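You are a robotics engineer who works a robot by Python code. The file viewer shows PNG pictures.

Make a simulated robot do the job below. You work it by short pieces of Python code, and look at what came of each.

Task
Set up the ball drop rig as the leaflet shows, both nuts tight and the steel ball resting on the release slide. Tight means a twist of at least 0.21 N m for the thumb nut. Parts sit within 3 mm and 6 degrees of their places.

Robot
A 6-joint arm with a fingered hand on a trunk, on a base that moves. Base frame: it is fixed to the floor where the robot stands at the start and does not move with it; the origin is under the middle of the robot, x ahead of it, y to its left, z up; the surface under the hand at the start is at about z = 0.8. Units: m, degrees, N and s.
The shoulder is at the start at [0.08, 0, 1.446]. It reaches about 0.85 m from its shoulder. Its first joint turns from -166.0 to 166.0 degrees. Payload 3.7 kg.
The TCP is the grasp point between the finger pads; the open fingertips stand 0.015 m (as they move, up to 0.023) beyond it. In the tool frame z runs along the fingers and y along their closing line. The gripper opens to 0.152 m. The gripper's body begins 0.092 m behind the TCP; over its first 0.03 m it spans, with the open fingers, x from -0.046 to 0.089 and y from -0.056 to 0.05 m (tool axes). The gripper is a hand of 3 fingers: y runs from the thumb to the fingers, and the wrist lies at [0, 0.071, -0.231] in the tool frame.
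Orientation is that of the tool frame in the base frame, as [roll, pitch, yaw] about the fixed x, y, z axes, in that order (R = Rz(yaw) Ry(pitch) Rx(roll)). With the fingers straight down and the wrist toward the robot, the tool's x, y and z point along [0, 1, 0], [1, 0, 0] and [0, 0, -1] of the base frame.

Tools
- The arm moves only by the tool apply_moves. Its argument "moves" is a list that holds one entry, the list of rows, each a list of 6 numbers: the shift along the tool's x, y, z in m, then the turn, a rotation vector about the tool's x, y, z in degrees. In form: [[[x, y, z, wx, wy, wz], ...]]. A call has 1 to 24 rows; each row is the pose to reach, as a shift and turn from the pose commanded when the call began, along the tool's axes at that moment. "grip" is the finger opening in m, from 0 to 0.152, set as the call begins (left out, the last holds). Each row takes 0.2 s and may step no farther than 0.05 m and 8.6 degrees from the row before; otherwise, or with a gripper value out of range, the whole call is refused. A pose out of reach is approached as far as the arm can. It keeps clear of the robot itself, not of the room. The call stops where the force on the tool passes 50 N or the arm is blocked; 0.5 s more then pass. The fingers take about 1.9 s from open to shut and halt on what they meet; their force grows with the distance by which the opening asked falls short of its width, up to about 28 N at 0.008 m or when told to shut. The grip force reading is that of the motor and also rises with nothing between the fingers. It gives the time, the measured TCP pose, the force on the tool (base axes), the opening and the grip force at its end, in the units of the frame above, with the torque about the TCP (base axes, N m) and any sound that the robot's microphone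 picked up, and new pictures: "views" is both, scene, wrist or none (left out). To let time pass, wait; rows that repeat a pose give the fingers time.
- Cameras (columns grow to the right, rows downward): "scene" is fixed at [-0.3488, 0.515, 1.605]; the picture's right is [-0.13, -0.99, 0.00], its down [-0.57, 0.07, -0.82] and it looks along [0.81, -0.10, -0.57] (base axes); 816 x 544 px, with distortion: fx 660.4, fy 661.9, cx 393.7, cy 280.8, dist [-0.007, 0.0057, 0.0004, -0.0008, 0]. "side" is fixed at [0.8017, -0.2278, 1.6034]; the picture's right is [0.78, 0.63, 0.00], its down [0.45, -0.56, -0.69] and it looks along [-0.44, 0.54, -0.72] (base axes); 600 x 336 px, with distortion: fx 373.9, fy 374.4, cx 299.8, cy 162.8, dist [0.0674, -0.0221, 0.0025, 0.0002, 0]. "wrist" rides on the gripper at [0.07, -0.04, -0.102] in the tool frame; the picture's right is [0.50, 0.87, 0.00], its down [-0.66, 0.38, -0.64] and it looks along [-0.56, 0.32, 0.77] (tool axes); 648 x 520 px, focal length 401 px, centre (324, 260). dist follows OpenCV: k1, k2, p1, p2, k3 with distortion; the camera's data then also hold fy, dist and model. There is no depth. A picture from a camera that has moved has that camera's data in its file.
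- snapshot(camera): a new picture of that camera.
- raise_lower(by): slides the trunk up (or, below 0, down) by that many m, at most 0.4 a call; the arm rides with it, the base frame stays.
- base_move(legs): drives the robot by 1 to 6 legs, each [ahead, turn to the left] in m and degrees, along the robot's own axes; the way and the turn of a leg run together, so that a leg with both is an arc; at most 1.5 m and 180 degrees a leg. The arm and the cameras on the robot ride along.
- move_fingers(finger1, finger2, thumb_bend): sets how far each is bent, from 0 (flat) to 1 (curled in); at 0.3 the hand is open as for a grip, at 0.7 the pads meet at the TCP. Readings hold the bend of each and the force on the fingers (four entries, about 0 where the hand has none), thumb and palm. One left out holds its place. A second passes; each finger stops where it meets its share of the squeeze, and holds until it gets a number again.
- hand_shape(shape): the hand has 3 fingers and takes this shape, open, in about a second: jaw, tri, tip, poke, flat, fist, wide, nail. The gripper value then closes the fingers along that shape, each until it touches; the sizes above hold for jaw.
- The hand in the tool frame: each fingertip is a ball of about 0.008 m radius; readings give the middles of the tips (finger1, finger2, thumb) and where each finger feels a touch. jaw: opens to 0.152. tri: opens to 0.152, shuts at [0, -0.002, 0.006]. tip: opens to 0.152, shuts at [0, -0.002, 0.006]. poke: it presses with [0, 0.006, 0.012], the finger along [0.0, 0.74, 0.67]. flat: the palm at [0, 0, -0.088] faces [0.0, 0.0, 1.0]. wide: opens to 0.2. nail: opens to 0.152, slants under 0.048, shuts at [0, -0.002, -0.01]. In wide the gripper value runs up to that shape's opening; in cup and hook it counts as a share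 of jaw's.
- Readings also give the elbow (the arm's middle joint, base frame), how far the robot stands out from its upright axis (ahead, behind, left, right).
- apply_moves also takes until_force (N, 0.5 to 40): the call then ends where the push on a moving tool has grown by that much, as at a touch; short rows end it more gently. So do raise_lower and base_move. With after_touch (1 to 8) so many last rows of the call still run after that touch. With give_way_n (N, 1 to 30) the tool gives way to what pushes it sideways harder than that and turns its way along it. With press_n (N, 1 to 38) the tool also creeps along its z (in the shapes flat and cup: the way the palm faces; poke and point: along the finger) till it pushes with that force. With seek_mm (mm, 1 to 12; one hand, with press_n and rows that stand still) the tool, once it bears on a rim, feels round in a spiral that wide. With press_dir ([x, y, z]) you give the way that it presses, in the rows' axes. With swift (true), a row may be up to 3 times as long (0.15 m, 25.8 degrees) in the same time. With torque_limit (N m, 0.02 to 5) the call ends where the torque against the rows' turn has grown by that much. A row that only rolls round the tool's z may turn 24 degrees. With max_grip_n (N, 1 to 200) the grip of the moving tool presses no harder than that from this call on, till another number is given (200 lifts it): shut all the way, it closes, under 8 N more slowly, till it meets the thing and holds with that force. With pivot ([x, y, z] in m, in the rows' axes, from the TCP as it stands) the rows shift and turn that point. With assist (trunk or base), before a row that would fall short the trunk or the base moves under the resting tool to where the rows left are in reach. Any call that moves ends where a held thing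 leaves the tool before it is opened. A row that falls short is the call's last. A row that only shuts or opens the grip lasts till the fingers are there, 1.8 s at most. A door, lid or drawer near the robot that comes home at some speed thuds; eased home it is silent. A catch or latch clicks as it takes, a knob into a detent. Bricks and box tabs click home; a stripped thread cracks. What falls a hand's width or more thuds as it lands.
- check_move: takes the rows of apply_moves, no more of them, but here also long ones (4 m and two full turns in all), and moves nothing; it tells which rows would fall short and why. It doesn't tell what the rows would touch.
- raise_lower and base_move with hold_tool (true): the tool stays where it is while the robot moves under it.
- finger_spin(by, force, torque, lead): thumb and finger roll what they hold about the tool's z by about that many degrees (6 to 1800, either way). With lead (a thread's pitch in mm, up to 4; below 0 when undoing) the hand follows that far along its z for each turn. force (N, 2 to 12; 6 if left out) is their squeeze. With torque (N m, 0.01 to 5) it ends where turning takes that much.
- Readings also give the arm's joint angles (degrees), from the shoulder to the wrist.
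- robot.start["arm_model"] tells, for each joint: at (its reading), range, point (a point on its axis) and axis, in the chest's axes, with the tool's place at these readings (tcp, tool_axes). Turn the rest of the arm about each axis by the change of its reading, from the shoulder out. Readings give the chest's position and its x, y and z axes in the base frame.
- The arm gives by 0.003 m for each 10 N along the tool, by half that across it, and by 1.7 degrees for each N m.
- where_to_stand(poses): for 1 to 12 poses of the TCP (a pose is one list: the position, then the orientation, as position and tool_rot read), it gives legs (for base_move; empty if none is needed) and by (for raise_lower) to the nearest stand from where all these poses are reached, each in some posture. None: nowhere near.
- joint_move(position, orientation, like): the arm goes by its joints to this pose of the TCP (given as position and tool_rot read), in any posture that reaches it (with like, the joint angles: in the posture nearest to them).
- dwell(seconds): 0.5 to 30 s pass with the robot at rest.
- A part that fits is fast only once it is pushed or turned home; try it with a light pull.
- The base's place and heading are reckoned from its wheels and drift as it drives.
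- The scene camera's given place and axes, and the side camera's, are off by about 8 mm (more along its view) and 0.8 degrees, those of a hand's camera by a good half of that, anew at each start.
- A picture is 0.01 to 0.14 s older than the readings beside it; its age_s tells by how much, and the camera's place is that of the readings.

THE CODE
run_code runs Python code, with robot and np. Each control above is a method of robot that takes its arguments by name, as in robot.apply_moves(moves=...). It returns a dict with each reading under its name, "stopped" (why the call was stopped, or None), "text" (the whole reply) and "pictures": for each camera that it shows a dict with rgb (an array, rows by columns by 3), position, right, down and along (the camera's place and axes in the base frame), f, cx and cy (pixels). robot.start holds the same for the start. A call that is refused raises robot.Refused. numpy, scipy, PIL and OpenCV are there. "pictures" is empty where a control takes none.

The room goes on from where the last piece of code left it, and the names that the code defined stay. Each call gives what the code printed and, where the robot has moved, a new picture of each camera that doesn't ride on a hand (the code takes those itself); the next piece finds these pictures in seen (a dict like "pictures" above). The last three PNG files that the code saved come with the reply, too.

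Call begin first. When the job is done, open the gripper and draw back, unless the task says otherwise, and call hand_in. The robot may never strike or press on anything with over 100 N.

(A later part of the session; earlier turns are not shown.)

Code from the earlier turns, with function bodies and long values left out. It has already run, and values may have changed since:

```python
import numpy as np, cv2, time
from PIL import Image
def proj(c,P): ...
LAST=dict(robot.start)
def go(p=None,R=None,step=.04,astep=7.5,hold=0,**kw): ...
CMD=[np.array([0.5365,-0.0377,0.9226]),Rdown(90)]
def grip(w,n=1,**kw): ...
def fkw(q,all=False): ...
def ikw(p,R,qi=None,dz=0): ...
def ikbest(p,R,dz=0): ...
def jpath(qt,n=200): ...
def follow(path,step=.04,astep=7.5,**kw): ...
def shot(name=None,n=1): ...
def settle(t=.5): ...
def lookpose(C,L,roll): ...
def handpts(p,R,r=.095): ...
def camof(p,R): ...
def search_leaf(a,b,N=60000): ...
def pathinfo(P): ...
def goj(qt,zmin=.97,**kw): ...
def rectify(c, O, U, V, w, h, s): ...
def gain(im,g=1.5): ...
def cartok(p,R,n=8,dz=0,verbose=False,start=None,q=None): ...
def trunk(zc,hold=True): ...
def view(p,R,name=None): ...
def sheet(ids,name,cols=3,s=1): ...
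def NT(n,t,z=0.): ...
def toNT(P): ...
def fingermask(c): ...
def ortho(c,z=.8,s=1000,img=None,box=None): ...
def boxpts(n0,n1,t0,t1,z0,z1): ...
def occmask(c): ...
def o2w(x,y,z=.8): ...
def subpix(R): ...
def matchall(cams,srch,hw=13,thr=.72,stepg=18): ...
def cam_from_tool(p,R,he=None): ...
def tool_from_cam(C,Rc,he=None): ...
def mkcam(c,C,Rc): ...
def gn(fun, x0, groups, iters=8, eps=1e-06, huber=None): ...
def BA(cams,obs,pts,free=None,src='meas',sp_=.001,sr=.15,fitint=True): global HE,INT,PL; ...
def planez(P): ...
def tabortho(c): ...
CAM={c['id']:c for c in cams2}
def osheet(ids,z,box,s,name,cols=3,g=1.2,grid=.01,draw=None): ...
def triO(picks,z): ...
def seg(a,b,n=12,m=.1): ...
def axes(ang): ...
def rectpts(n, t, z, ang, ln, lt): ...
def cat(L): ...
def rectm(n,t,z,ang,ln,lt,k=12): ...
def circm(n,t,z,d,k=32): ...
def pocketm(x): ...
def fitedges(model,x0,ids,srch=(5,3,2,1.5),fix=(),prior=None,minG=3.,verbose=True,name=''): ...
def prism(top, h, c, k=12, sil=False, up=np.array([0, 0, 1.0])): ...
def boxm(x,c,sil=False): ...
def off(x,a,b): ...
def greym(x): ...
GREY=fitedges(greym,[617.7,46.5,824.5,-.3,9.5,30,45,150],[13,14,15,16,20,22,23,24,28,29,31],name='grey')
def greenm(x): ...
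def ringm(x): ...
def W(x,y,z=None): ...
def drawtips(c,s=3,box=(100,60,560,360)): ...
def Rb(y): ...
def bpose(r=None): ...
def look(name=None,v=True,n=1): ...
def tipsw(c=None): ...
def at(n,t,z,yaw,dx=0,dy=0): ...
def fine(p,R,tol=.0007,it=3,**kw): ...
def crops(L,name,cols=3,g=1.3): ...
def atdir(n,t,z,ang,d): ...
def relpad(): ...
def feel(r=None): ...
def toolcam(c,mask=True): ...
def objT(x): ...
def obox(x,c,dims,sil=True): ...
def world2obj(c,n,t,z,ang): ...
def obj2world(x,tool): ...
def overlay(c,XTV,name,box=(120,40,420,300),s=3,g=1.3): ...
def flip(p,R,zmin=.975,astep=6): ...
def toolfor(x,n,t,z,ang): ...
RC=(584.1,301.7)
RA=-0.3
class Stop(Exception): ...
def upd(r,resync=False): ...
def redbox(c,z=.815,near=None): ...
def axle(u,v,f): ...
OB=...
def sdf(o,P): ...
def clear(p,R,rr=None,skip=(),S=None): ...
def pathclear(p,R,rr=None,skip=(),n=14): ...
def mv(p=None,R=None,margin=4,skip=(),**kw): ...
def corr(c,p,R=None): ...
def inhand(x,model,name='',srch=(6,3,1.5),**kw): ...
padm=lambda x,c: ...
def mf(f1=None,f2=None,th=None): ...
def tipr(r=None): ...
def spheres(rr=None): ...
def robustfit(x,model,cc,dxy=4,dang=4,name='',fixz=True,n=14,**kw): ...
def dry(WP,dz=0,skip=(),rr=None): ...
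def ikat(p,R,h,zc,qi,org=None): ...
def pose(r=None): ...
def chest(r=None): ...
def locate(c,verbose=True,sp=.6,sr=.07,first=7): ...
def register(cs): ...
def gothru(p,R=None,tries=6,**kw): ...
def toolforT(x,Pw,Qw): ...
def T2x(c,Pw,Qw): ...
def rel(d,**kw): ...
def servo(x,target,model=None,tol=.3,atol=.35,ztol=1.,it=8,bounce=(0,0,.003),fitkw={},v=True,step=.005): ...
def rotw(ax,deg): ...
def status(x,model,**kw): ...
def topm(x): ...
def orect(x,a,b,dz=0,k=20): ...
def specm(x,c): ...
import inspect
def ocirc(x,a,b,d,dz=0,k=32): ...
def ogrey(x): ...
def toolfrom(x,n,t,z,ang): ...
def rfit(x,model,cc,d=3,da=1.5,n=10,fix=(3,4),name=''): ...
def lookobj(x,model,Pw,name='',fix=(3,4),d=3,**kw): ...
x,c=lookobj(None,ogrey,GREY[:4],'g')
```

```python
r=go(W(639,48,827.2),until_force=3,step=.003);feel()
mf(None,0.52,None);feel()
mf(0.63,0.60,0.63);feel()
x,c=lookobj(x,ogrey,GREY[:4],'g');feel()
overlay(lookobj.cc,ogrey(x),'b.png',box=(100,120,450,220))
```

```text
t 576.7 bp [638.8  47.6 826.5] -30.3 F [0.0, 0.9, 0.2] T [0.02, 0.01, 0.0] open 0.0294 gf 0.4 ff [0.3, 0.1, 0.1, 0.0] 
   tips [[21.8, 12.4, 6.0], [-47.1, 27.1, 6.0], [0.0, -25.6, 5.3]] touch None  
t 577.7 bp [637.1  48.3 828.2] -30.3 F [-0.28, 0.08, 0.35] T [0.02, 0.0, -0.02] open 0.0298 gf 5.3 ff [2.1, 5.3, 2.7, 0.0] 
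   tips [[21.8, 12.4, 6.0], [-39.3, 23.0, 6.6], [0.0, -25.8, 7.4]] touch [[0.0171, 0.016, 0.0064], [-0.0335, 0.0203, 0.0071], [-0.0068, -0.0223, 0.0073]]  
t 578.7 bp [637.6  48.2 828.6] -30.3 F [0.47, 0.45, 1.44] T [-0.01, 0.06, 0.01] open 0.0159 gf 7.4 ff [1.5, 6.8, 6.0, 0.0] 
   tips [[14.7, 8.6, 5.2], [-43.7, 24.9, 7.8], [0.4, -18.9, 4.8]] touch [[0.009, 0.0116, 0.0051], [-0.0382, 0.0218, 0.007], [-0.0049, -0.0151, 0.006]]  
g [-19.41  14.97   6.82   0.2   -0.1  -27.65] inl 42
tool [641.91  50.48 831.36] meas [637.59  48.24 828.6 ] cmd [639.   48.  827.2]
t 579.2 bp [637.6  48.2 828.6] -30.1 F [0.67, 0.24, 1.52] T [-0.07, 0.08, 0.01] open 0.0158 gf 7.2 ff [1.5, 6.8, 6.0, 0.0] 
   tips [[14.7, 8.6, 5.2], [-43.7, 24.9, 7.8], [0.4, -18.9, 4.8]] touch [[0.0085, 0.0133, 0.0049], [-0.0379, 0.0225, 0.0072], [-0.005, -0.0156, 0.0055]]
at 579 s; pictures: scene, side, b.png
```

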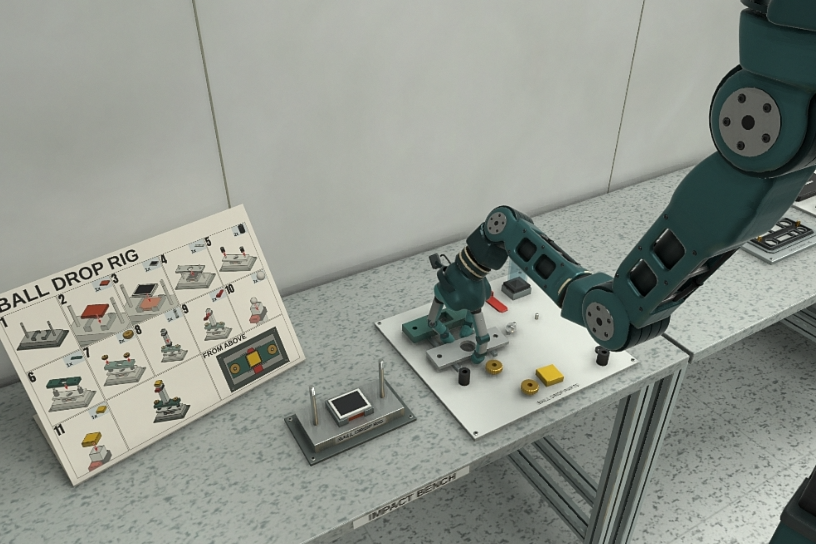

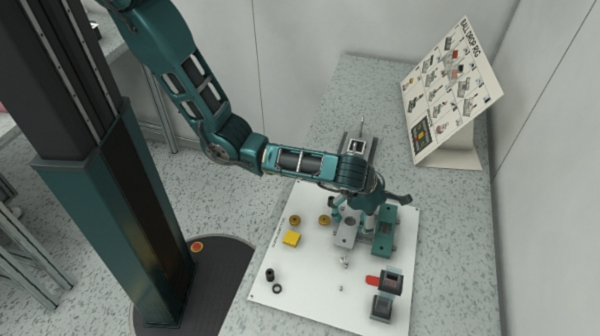

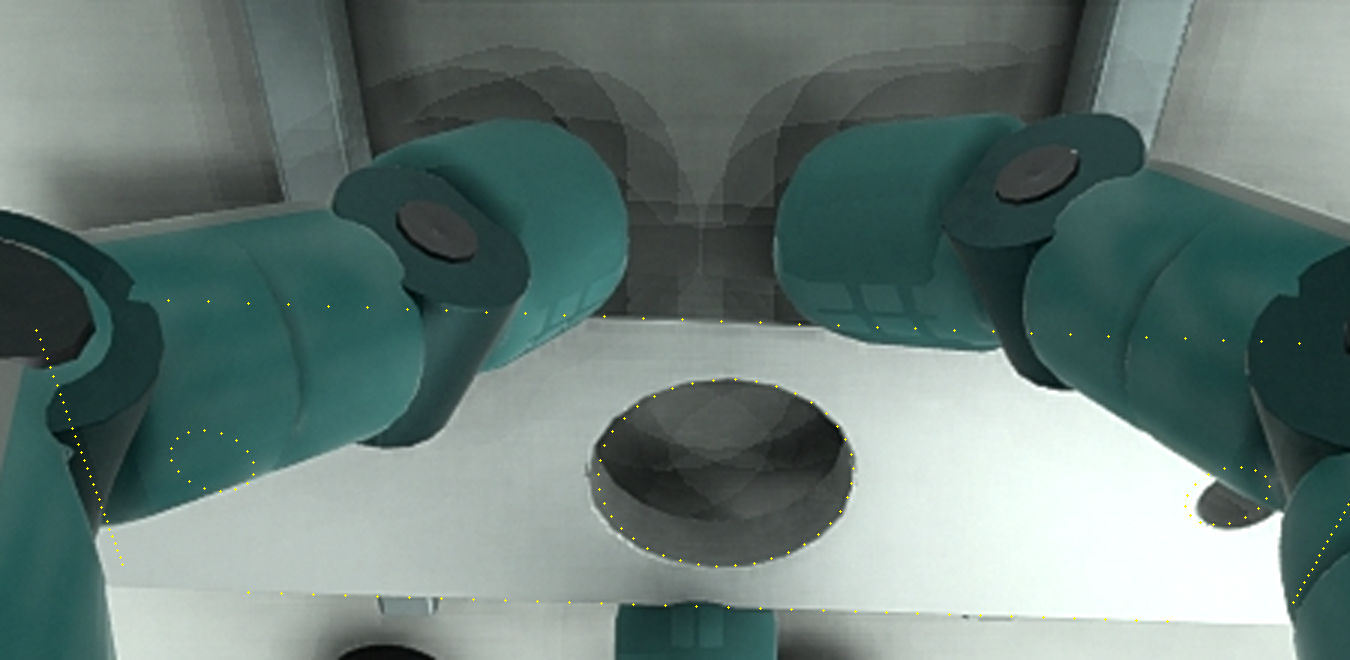

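```python
mf(None,0.44,None);feel()
mf(0.60,None,0.60);settle();feel()
x,c=lookobj(None,ogrey,GREY[:4],'g',d=6)
print(np.round(obj2world(x,c['meas']),2))
overlay(lookobj.cc,ogrey(x),'b.png',box=(100,120,450,220))
```

```text
t 580.4 bp [637.4  48.2 828. ] -30.2 F [0.38, 0.01, 0.35] T [-0.01, 0.03, -0.01] open 0.0232 gf 0.0 ff [0.1, 0.0, 0.0, 0.0] 
   tips [[19.9, 10.8, 7.5], [-49.9, 28.9, 6.3], [0.9, -21.5, 5.9]] touch None  
t 581.8 bp [637.5  48.2 828.1] -30.2 F [0.12, -0.22, -0.31] T [-0.01, -0.02, 0.01] open 0.0321 gf 0.2 ff [0.1, 0.0, 0.1, 0.0] 
   tips [[22.9, 13.9, 6.5], [-49.9, 28.9, 6.3], [0.6, -28.5, 6.0]] touch None  
g [-17.54  12.78   3.24   0.2   -0.1  -28.47] inl 102
tool [639.28  49.1  827.79] meas [637.46  48.19 828.  ] cmd [639.   48.  827.2]
[615.87  45.95 824.77  -1.71   0.     0.  ]
at 582 s; pictures: scene, side, b.png
```

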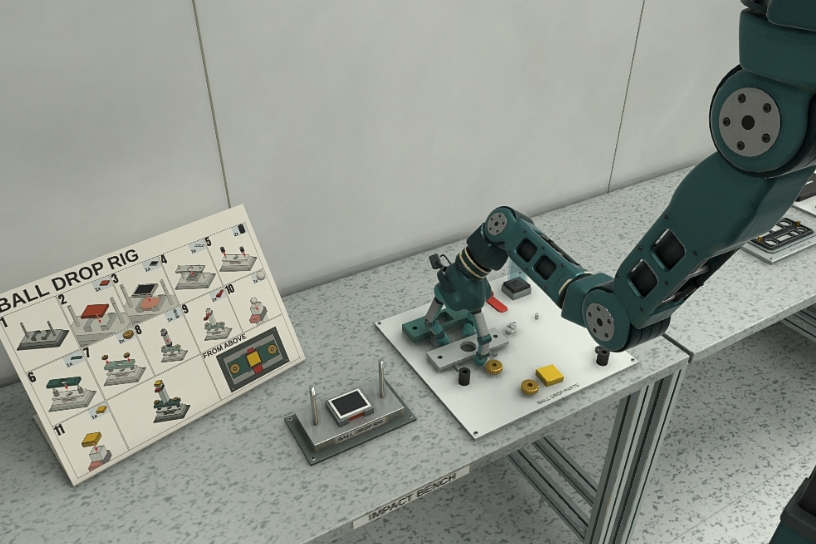

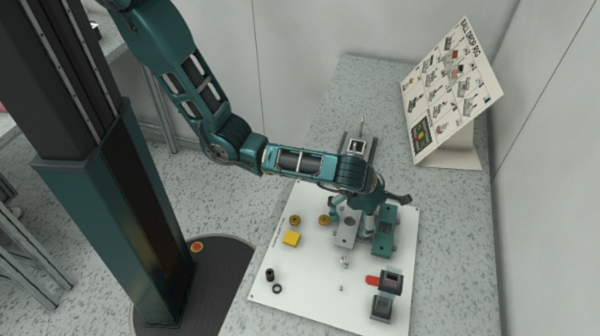

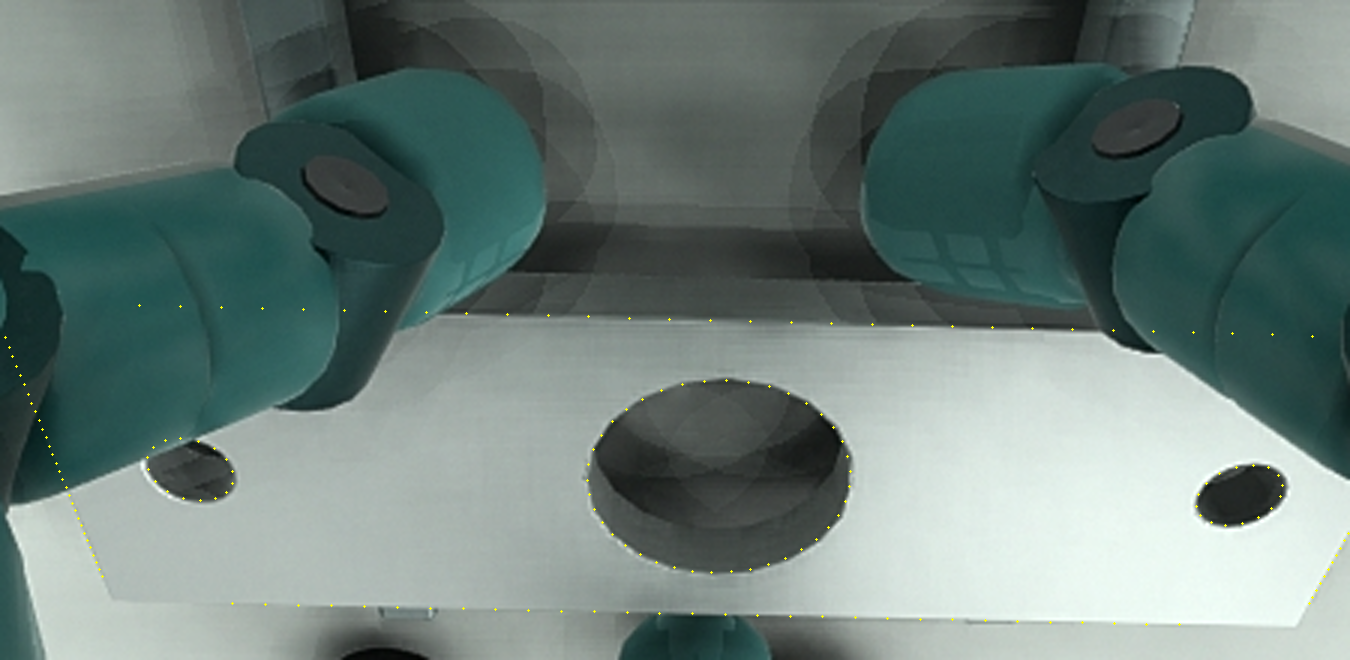

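```python
r=go(W(636.5,45.5,827.4),until_force=3,step=.003);feel()
mf(None,0.57,None);settle();feel()
x,c=lookobj(None,ogrey,[619,46,824.6,-0.3],'g',d=4)
print(np.round(obj2world(x,c['meas']),2))
overlay(lookobj.cc,ogrey(x),'b.png',box=(100,120,450,220))
```

```text
t 583.1 bp [637.   44.9 827.6] -30.2 F [-0.4, -0.4, -0.1] T [0.05, -0.03, -0.01] open 0.0322 gf 0.1 ff [0.1, 0.0, 0.0, 0.0] 
   tips [[22.9, 13.9, 6.5], [-49.9, 28.9, 6.3], [0.6, -28.5, 6.0]] touch None  
t 584.8 bp [636.9  45.1 827.3] -30.2 F [0.51, 0.45, 0.37] T [-0.02, 0.02, -0.01] open 0.0333 gf 4.9 ff [1.4, 5.2, 4.2, 0.0] 
   tips [[24.9, 13.8, 5.0], [-38.6, 22.2, 5.6], [0.0, -26.9, 6.3]] touch [[0.0188, 0.018, 0.0052], [-0.033, 0.0188, 0.0058], [-0.0055, -0.0242, 0.0061]]  
g [-13.5    7.92   2.81   0.2    0.   -29.76] inl 86
tool [634.65  46.1  827.38] meas [636.91  45.06 827.3 ] cmd [636.5  45.5 827.4]
[621.25  44.99 824.52  -0.42   0.     0.  ]
at 585 s; pictures: scene, side, b.png
```

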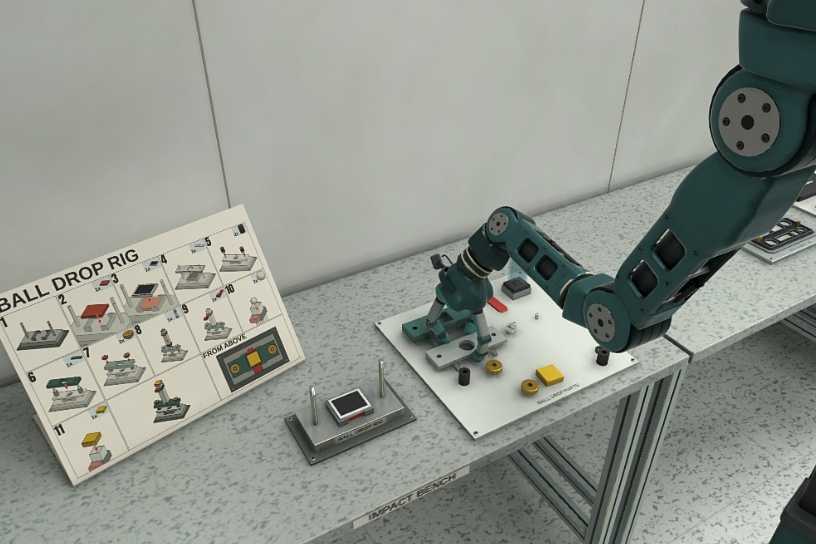

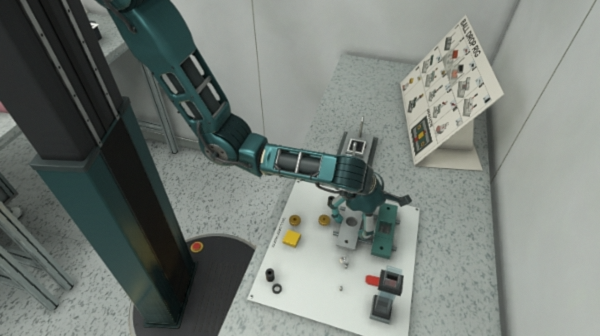

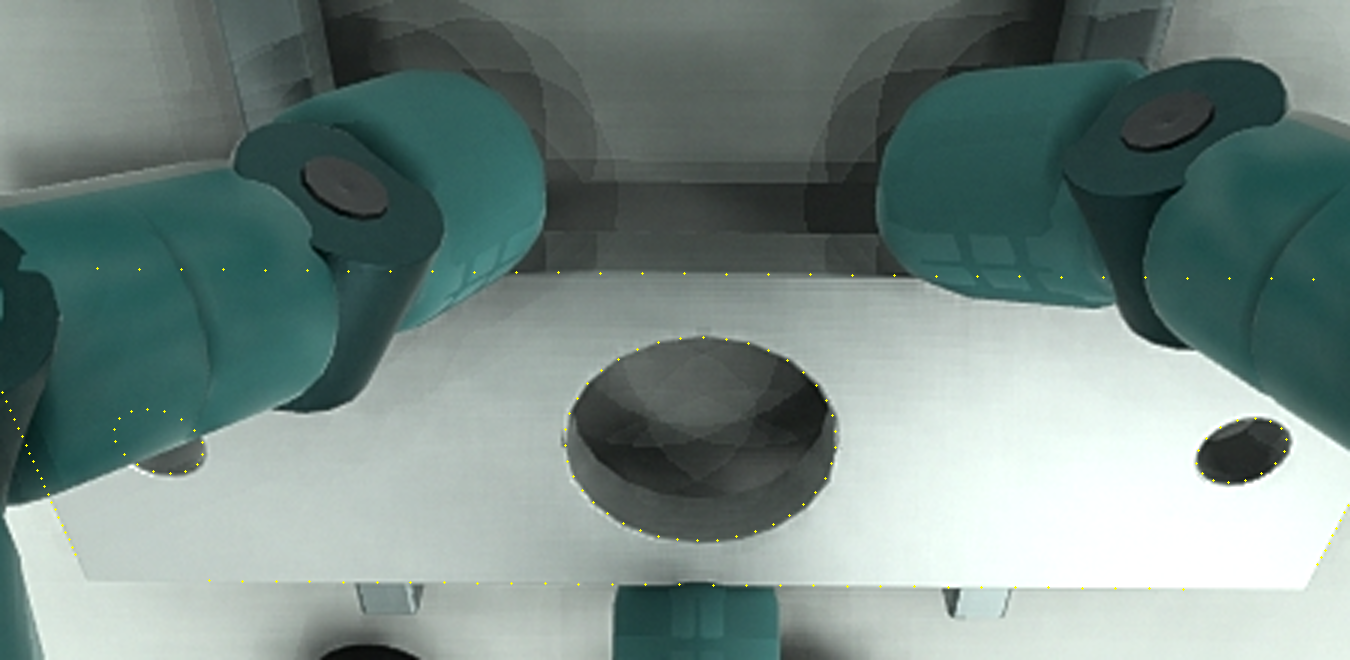

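```python
r=upd(robot.apply_moves(moves=[[[0]*6]],max_grip_n=20))
mf(None,0.60,None);settle();feel()
F0=np.array(settle(1.5)['mean force'])
r=go(CMD[0]+[0,0,.007],step=.002);feel()
settle(1.5);print('dF',np.array(LAST['mean force'])-F0)
xg=status(x,ogrey)
overlay(toolcam(status.c),ogrey(xg),'b.png',box=(100,120,450,220))
```

```text
t 587.4 bp [637.   47.1 828.9] -30.2 F [-0.08, 0.03, 2.58] T [0.03, 0.05, -0.02] open 0.0335 gf 4.8 ff [1.0, 5.2, 3.8, 0.1] 
   tips [[25.5, 14.0, 5.4], [-39.2, 22.0, 8.0], [0.2, -26.9, 7.2]] touch [[0.0186, 0.0178, 0.006], [-0.0342, 0.0188, 0.0077], [-0.0052, -0.0241, 0.0085]]  
t 589.9 bp [636.5  44.4 833.6] -30.2 F [-0.6, 0.7, -0.5] T [0.01, 0.0, -0.02] open 0.0336 gf 4.8 ff [1.2, 4.9, 3.8, 0.1] 
   tips [[25.2, 15.8, 5.9], [-39.2, 22.0, 8.0], [0.2, -26.9, 7.2]] touch [[0.0194, 0.0178, 0.0059], [-0.0342, 0.019, 0.0073], [-0.0045, -0.0239, 0.0078]]  
dF [ 0.79 -0.28 -3.64]
in hand [-13.28   7.79   4.53  -0.23   0.1  -29.59] world [621.37  44.39 829.47  -0.59   0.04   0.47] nm 0
t 591.9 bp [636.8  44.5 834. ] -30.2 F [-0.2, -0.13, -1.17] T [0.0, 0.0, 0.04] open 0.0336 gf 5.5 ff [1.2, 4.9, 3.7, 0.0] 
   tips [[25.2, 15.8, 5.9], [-39.2, 22.0, 8.0], [0.2, -26.9, 7.2]] touch [[0.0189, 0.0179, 0.0057], [-0.0336, 0.0198, 0.0085], [-0.0053, -0.0239, 0.0079]]
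at 592 s; pictures: scene, side, b.png
```

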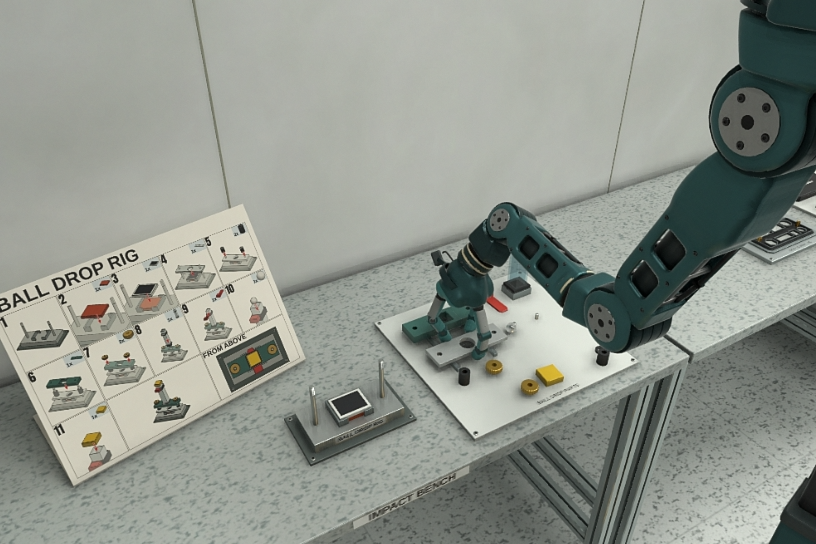

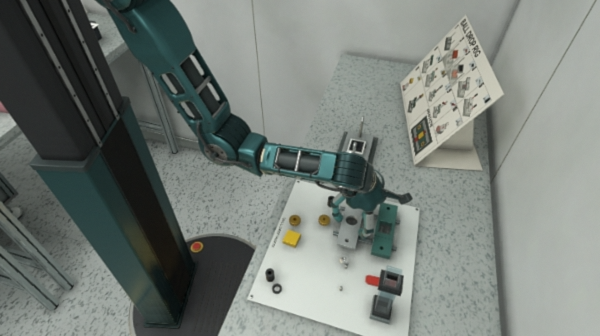

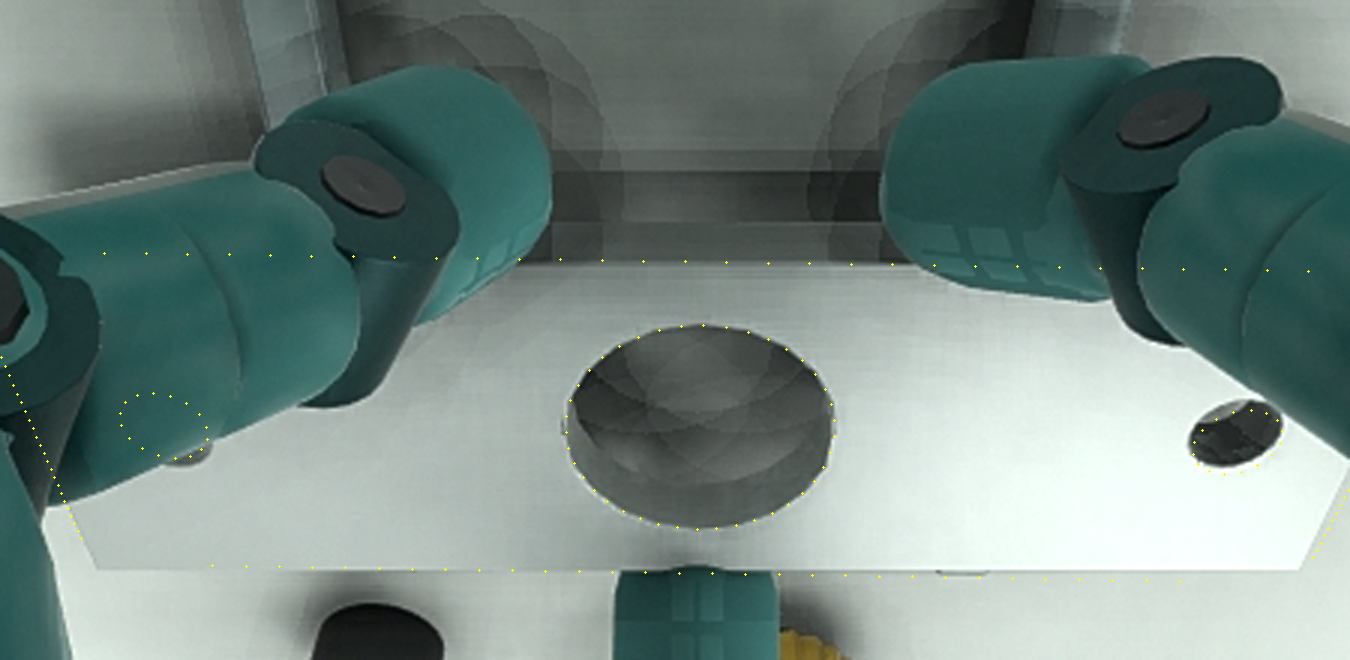

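```python
cc=toolcam(status.c);xg=rfit(xg,ogrey,cc,d=1.5,da=1,fix=(),name='t0')
settle(4);c=shot();cc=toolcam(c);xg=rfit(xg,ogrey,cc,d=1.5,da=1,fix=(),name='t1');feel()
overlay(cc,ogrey(xg),'b.png',box=(100,120,450,220))
```

```text
t0 [-13.57   7.92   5.19   0.57   0.15 -30.18] inl 71
t1 [-13.59   7.92   5.22   0.56   0.12 -30.18] inl 78
t 595.9 bp [636.8  44.5 834. ] -30.2 F [-0.16, -0.1, -1.33] T [0.0, -0.03, 0.03] open 0.0336 gf 4.9 ff [1.2, 4.9, 3.7, 0.1] 
   tips [[25.2, 15.8, 5.9], [-39.2, 22.0, 8.0], [0.2, -26.9, 7.2]] touch [[0.0183, 0.018, 0.0062], [-0.0339, 0.0195, 0.0081], [-0.0054, -0.0247, 0.008]]
at 596 s; pictures: scene, side, b.png
```

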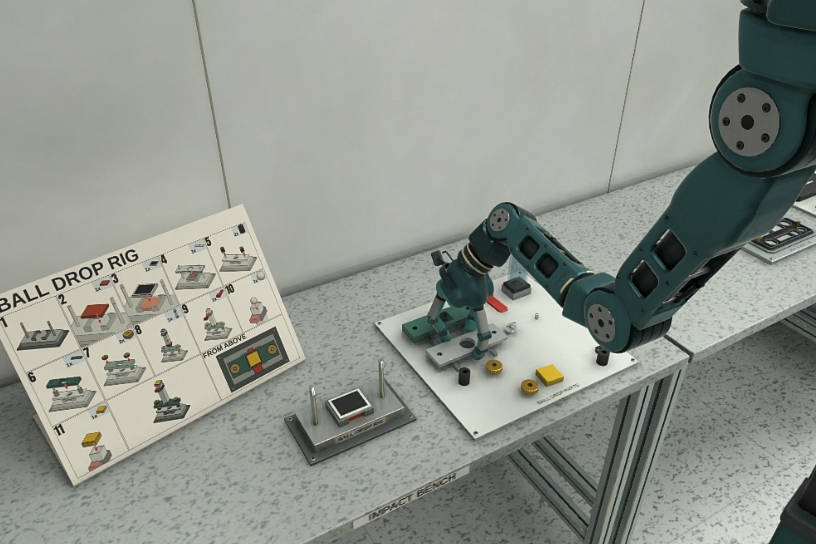

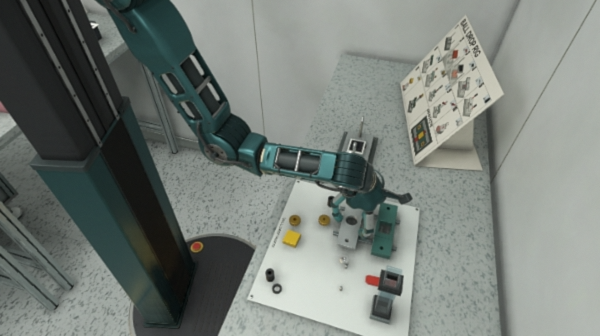

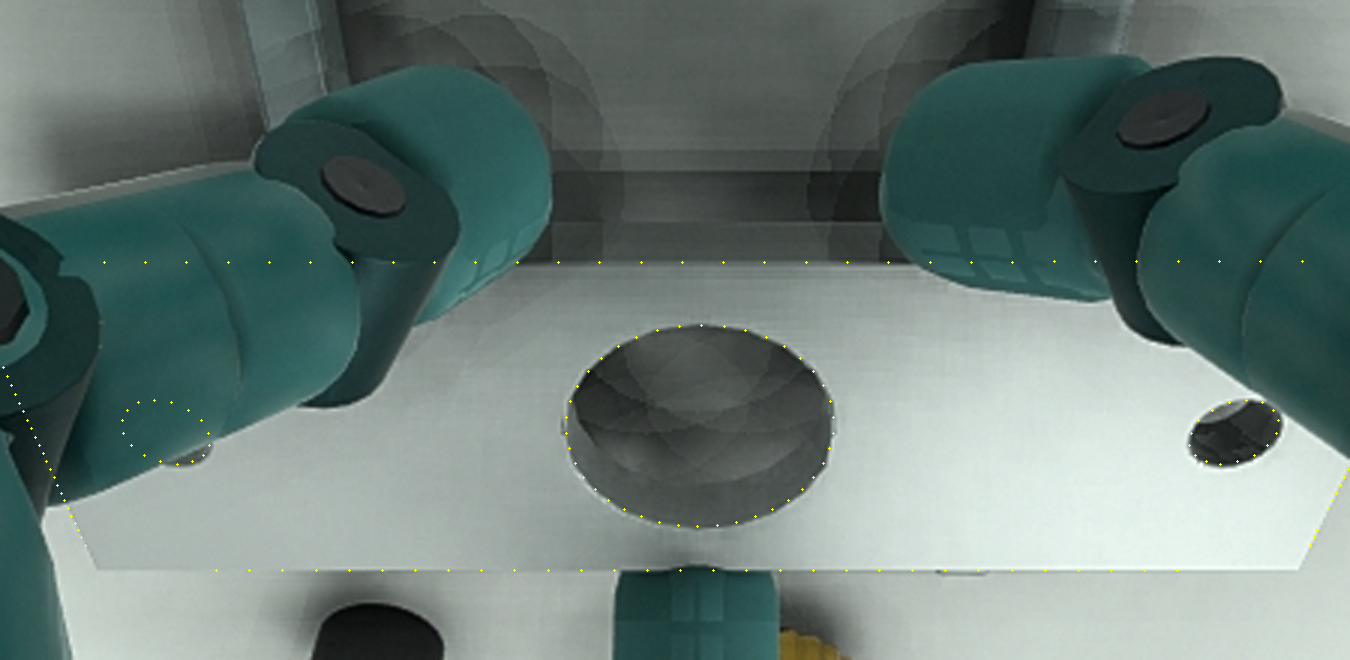

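```python
r=go(W(636.5,45.5,829.0),step=.002,until_force=2.5);feel()
mf(None,0.45,None);feel()
mf(0.602,None,0.595);feel()
r=go(W(636.5,45.5,826.0),step=.002,until_force=3);settle();feel()
mf(None,0.58,None);settle();feel()
c=shot();cc=toolcam(c);xg=rfit(np.r_[xg[:2],2,xg[3:]],ogrey,cc,d=1.5,da=1,fix=(),name='t1')
```

```text
t 597.0 bp [636.   44.6 830.1] -30.2 F [0.2, 0.1, -1.0] T [0.0, -0.04, -0.01] open 0.0336 gf 4.5 ff [1.2, 4.8, 3.6, 0.1] 
   tips [[25.2, 15.8, 5.9], [-39.2, 22.0, 8.0], [0.2, -26.9, 7.2]] touch [[0.0196, 0.0174, 0.0059], [-0.034, 0.0193, 0.008], [-0.0056, -0.024, 0.0078]]  
t 598.3 bp [636.   45.8 830.9] -30.2 F [0.14, 0.15, -0.25] T [0.03, 0.01, 0.04] open 0.0333 gf 0.1 ff [0.1, 0.0, 0.1, 0.0] 
   tips [[24.2, 14.7, 6.4], [-48.5, 26.8, 8.0], [-0.1, -28.3, 6.5]] touch None  
t 599.2 bp [636.   45.8 831. ] -30.2 F [-0.26, 0.01, -0.25] T [-0.01, -0.01, 0.02] open 0.0347 gf 0.0 ff [0.0, 0.0, 0.0, 0.1] 
   tips [[24.2, 14.7, 6.4], [-48.1, 28.5, 5.4], [0.3, -29.2, 5.3]] touch None  
t 600.3 bp [636.   45.7 827.1] -30.2 F [-0.04, -0.01, -0.62] T [0.0, 0.0, 0.02] open 0.0347 gf 0.0 ff [0.0, 0.0, 0.0, 0.1] 
   tips [[24.2, 14.7, 6.4], [-48.1, 28.5, 5.4], [0.3, -29.2, 5.3]] touch None  
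t 602.0 bp [635.7  45.6 827.4] -30.2 F [0.67, 0.37, 1.11] T [-0.03, 0.04, 0.04] open 0.0342 gf 6.1 ff [3.5, 5.5, 2.1, 0.1] 
   tips [[24.2, 14.7, 6.4], [-39.2, 21.7, 6.6], [0.2, -29.2, 6.8]] touch [[0.0181, 0.0173, 0.0061], [-0.0328, 0.0192, 0.0068], [-0.0064, -0.0254, 0.0066]]  
t1 [-12.9    7.73   3.37   0.33   0.24 -29.51] inl 73
at 602 s; pictures: scene, side
```

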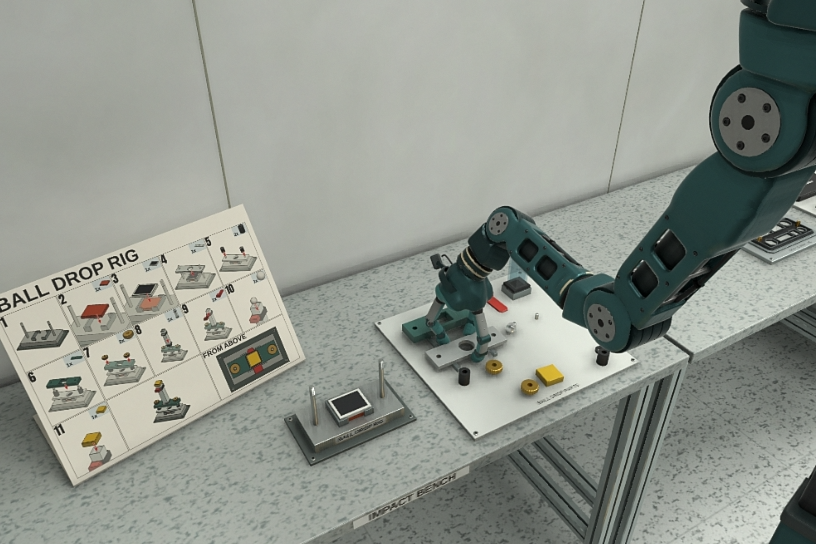

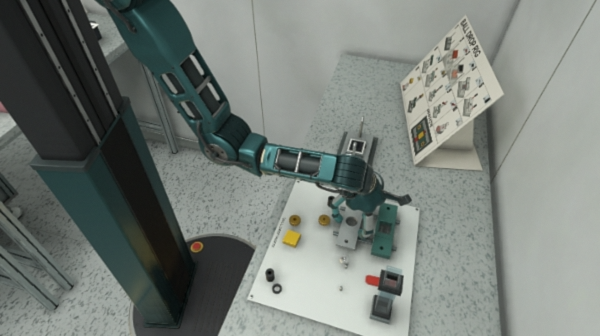

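```python
r=go(W(636.5,45.5,834),step=.002);settle(1);feel()
c=shot();cc=toolcam(c);xg=rfit(xg,ogrey,cc,d=1.5,da=1,fix=(),name='t1')
r=go(W(636.5,45.5,850),step=.006);settle(1);feel()
c=shot();cc=toolcam(c);xg=rfit(xg,ogrey,cc,d=1.5,da=1,fix=(),name='t2')
overlay(cc,ogrey(xg),'b.png',box=(100,120,450,220))
OB.pop('grey',None)
pt,Rt=toolfor(xg,RC[0],RC[1],930,RA);print(toNT(pt)*1000)
dry([(W(636.5,45.5,945),CMD[1]),(pt+[0,0,.01],Rt),(pt,Rt),(pt-[0,0,.080],Rt)])
```

```text
t 604.3 bp [635.9  46.1 834.8] -30.2 F [0.14, 0.16, -1.08] T [0.02, -0.02, -0.01] open 0.034 gf 5.0 ff [3.2, 5.0, 1.8, 0.1] 
   tips [[24.2, 14.7, 6.4], [-39.3, 21.7, 7.9], [0.2, -29.2, 6.8]] touch [[0.0183, 0.0171, 0.0071], [-0.0329, 0.0182, 0.0077], [-0.0061, -0.0257, 0.0071]]  
t1 [-13.     7.76   3.82   0.7    1.29 -29.61] inl 75
t 606.2 bp [637.9  45.1 850.5] -30.2 F [0.16, -0.07, -1.13] T [0.01, -0.03, 0.03] open 0.034 gf 5.1 ff [3.2, 5.0, 1.8, 0.1] 
   tips [[24.2, 14.7, 6.4], [-39.3, 21.7, 7.9], [0.2, -29.2, 6.8]] touch [[0.0182, 0.0168, 0.0065], [-0.0333, 0.0189, 0.0072], [-0.0066, -0.0263, 0.0071]]  
t2 [-13.42   8.3    4.39   1.1    1.01 -28.97] inl 78
[599.9653 302.4146 933.9897]
[636.  45. 945.] [ 16.  19. 101.  35. -97. 129.] [('green', 23.6), ('railR', 25.6), ('nut1', 25.8)]
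[600. 302. 944.] [-21.  25.  90.  18. -81. 156.] [('studR', 26.9), ('studL', 40.2), ('pocket', 89.4)]
[600. 302. 934.] [-21.  25.  89.  18. -79. 155.] [('studL', 34.8), ('studR', 37.0), ('pocket', 79.4)]
[600. 302. 854.] [-21.  23.  75.  19. -64. 150.] [('pocket', 0.4), ('block', 12.8), ('studL', 27.4)]
at 606 s; pictures: scene, side, b.png
```

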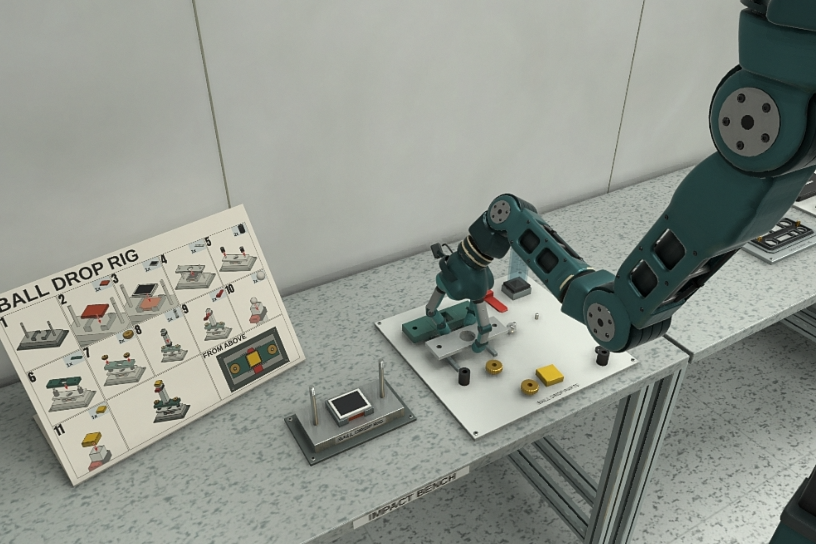

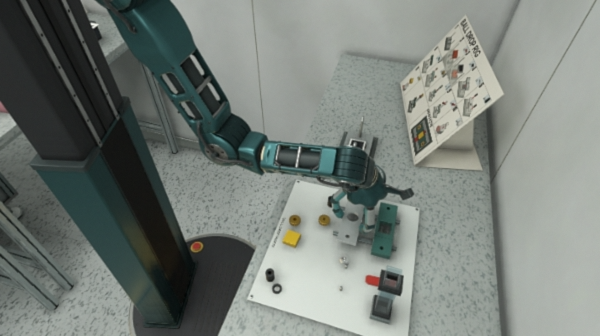

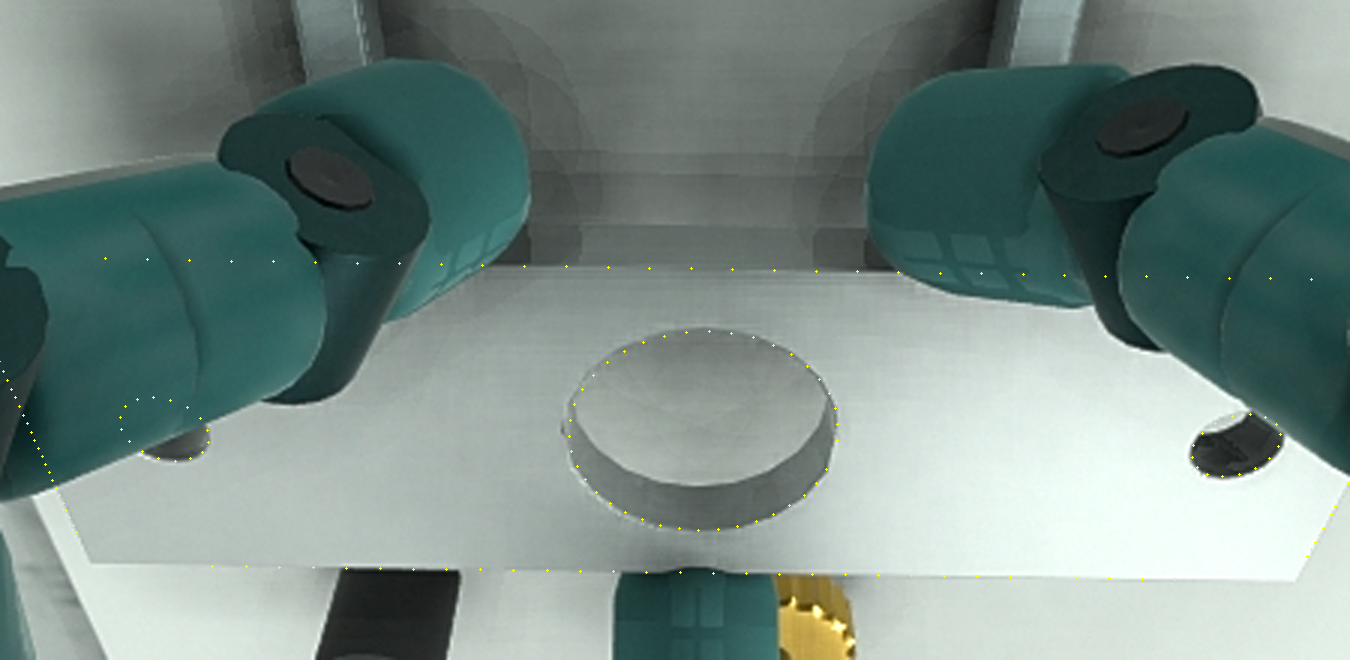

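```python
ims=[]
for z in (840,852,840):
    r=go(W(636.5,45.5,z),step=.01);settle(1)
    c=shot();cc=toolcam(c);y=rfit(xg,ogrey,cc,d=1,da=1,fix=(),name=str(z));ims.append(c)
feel()
I=[CAM[k] for k in sorted(CAM)[-5:]]
Image.fromarray(np.vstack([cv2.resize(gain(k['rgb'][195:325,100:550],1.2),None,fx=2.5,fy=2.5,interpolation=cv2.INTER_CUBIC) for k in I[:3]])).save('b.png')
```

```text
840 [-13.43   8.04   4.39   0.86   0.98 -29.14] inl 83
852 [-13.46   8.24   4.4    1.09   1.1  -29.02] inl 80
840 [-13.42   7.96   4.41   0.8    1.02 -29.16] inl 80
t 611.5 bp [636.5  45.7 840.5] -30.2 F [-0.24, -0.23, -1.35] T [0.02, -0.01, 0.01] open 0.034 gf 5.1 ff [3.1, 4.9, 1.8, 0.0] 
   tips [[24.2, 14.7, 6.4], [-39.3, 21.7, 7.9], [0.2, -29.2, 6.8]] touch [[0.018, 0.0171, 0.0062], [-0.0336, 0.0192, 0.0068], [-0.0061, -0.0261, 0.0069]]
at 611 s; pictures: scene, side, b.png
```

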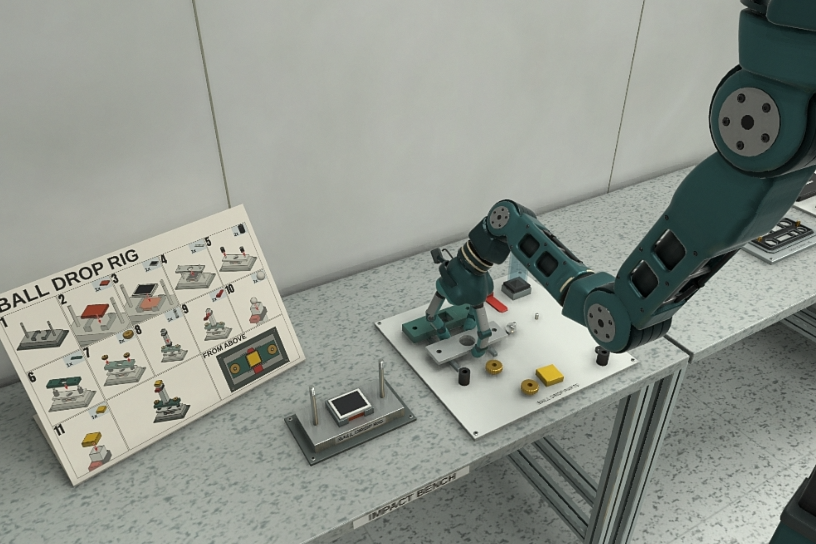

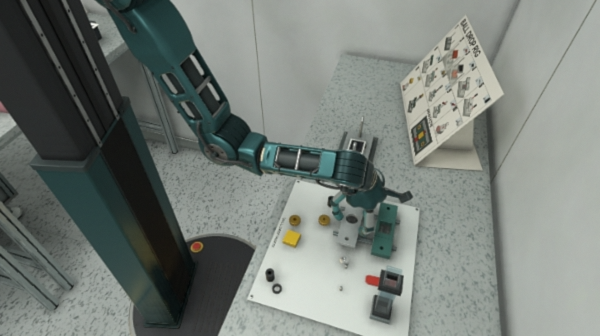

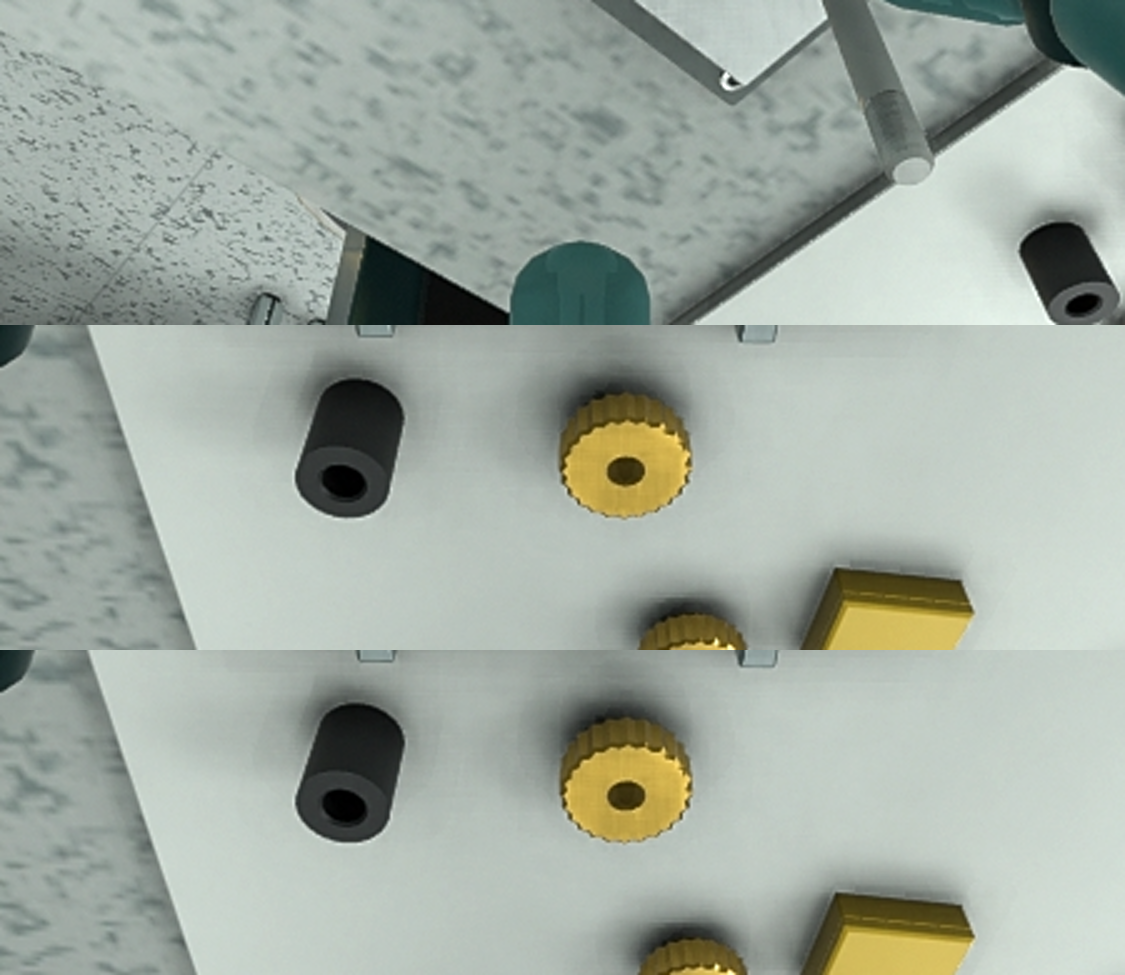

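```python
xg=y
mv(W(625,60,940),step=.015);feel()
pt,Rt=toolfor(xg,RC[0],RC[1],932,RA)
mv(pt,Rt,step=.015);feel()
xg=status(xg,ogrey)
c=status.c
Image.fromarray(overlay(toolcam(c),ogrey(xg),None,box=(0,0,648,400),s=2)).save('b.png')
```

```text
t 613.2 bp [625.5  59.7 942.5] -30.2 F [-0.1, -0.1, -1.5] T [0.03, -0.02, -0.01] open 0.0336 gf 4.8 ff [3.1, 5.1, 1.9, 0.1] 
   tips [[23.0, 14.1, 5.5], [-39.3, 21.7, 7.9], [0.2, -29.2, 6.8]] touch [[0.0184, 0.0169, 0.0075], [-0.033, 0.0185, 0.0069], [-0.0063, -0.0261, 0.007]]  
t 617.2 bp [599.9 302.1 932.6] -29.3 F [-0.1, -0.1, -1.1] T [-0.01, -0.01, -0.02] open 0.0333 gf 4.8 ff [3.2, 5.0, 1.8, 0.0] 
   tips [[23.0, 14.1, 5.5], [-39.3, 21.7, 7.9], [0.2, -29.2, 6.8]] touch [[0.0185, 0.0177, 0.006], [-0.0332, 0.0186, 0.0066], [-0.0059, -0.0251, 0.0068]]  
in hand [-13.64   8.14   4.64   0.58   1.06 -29.1 ] world [583.24 301.72 929.8   -0.17  -0.24   0.26] nm 20
t 617.7 bp [599.9 301.9 932.5] -29.3 F [0.46, -0.16, -0.98] T [0.0, 0.01, 0.01] open 0.0333 gf 5.2 ff [3.2, 5.0, 1.8, 0.0] 
   tips [[23.0, 14.1, 5.5], [-39.3, 21.7, 7.9], [0.2, -29.2, 6.8]] touch [[0.0177, 0.0172, 0.0057], [-0.0322, 0.0197, 0.0067], [-0.0064, -0.0255, 0.007]]
at 618 s; pictures: scene, side, b.png
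```

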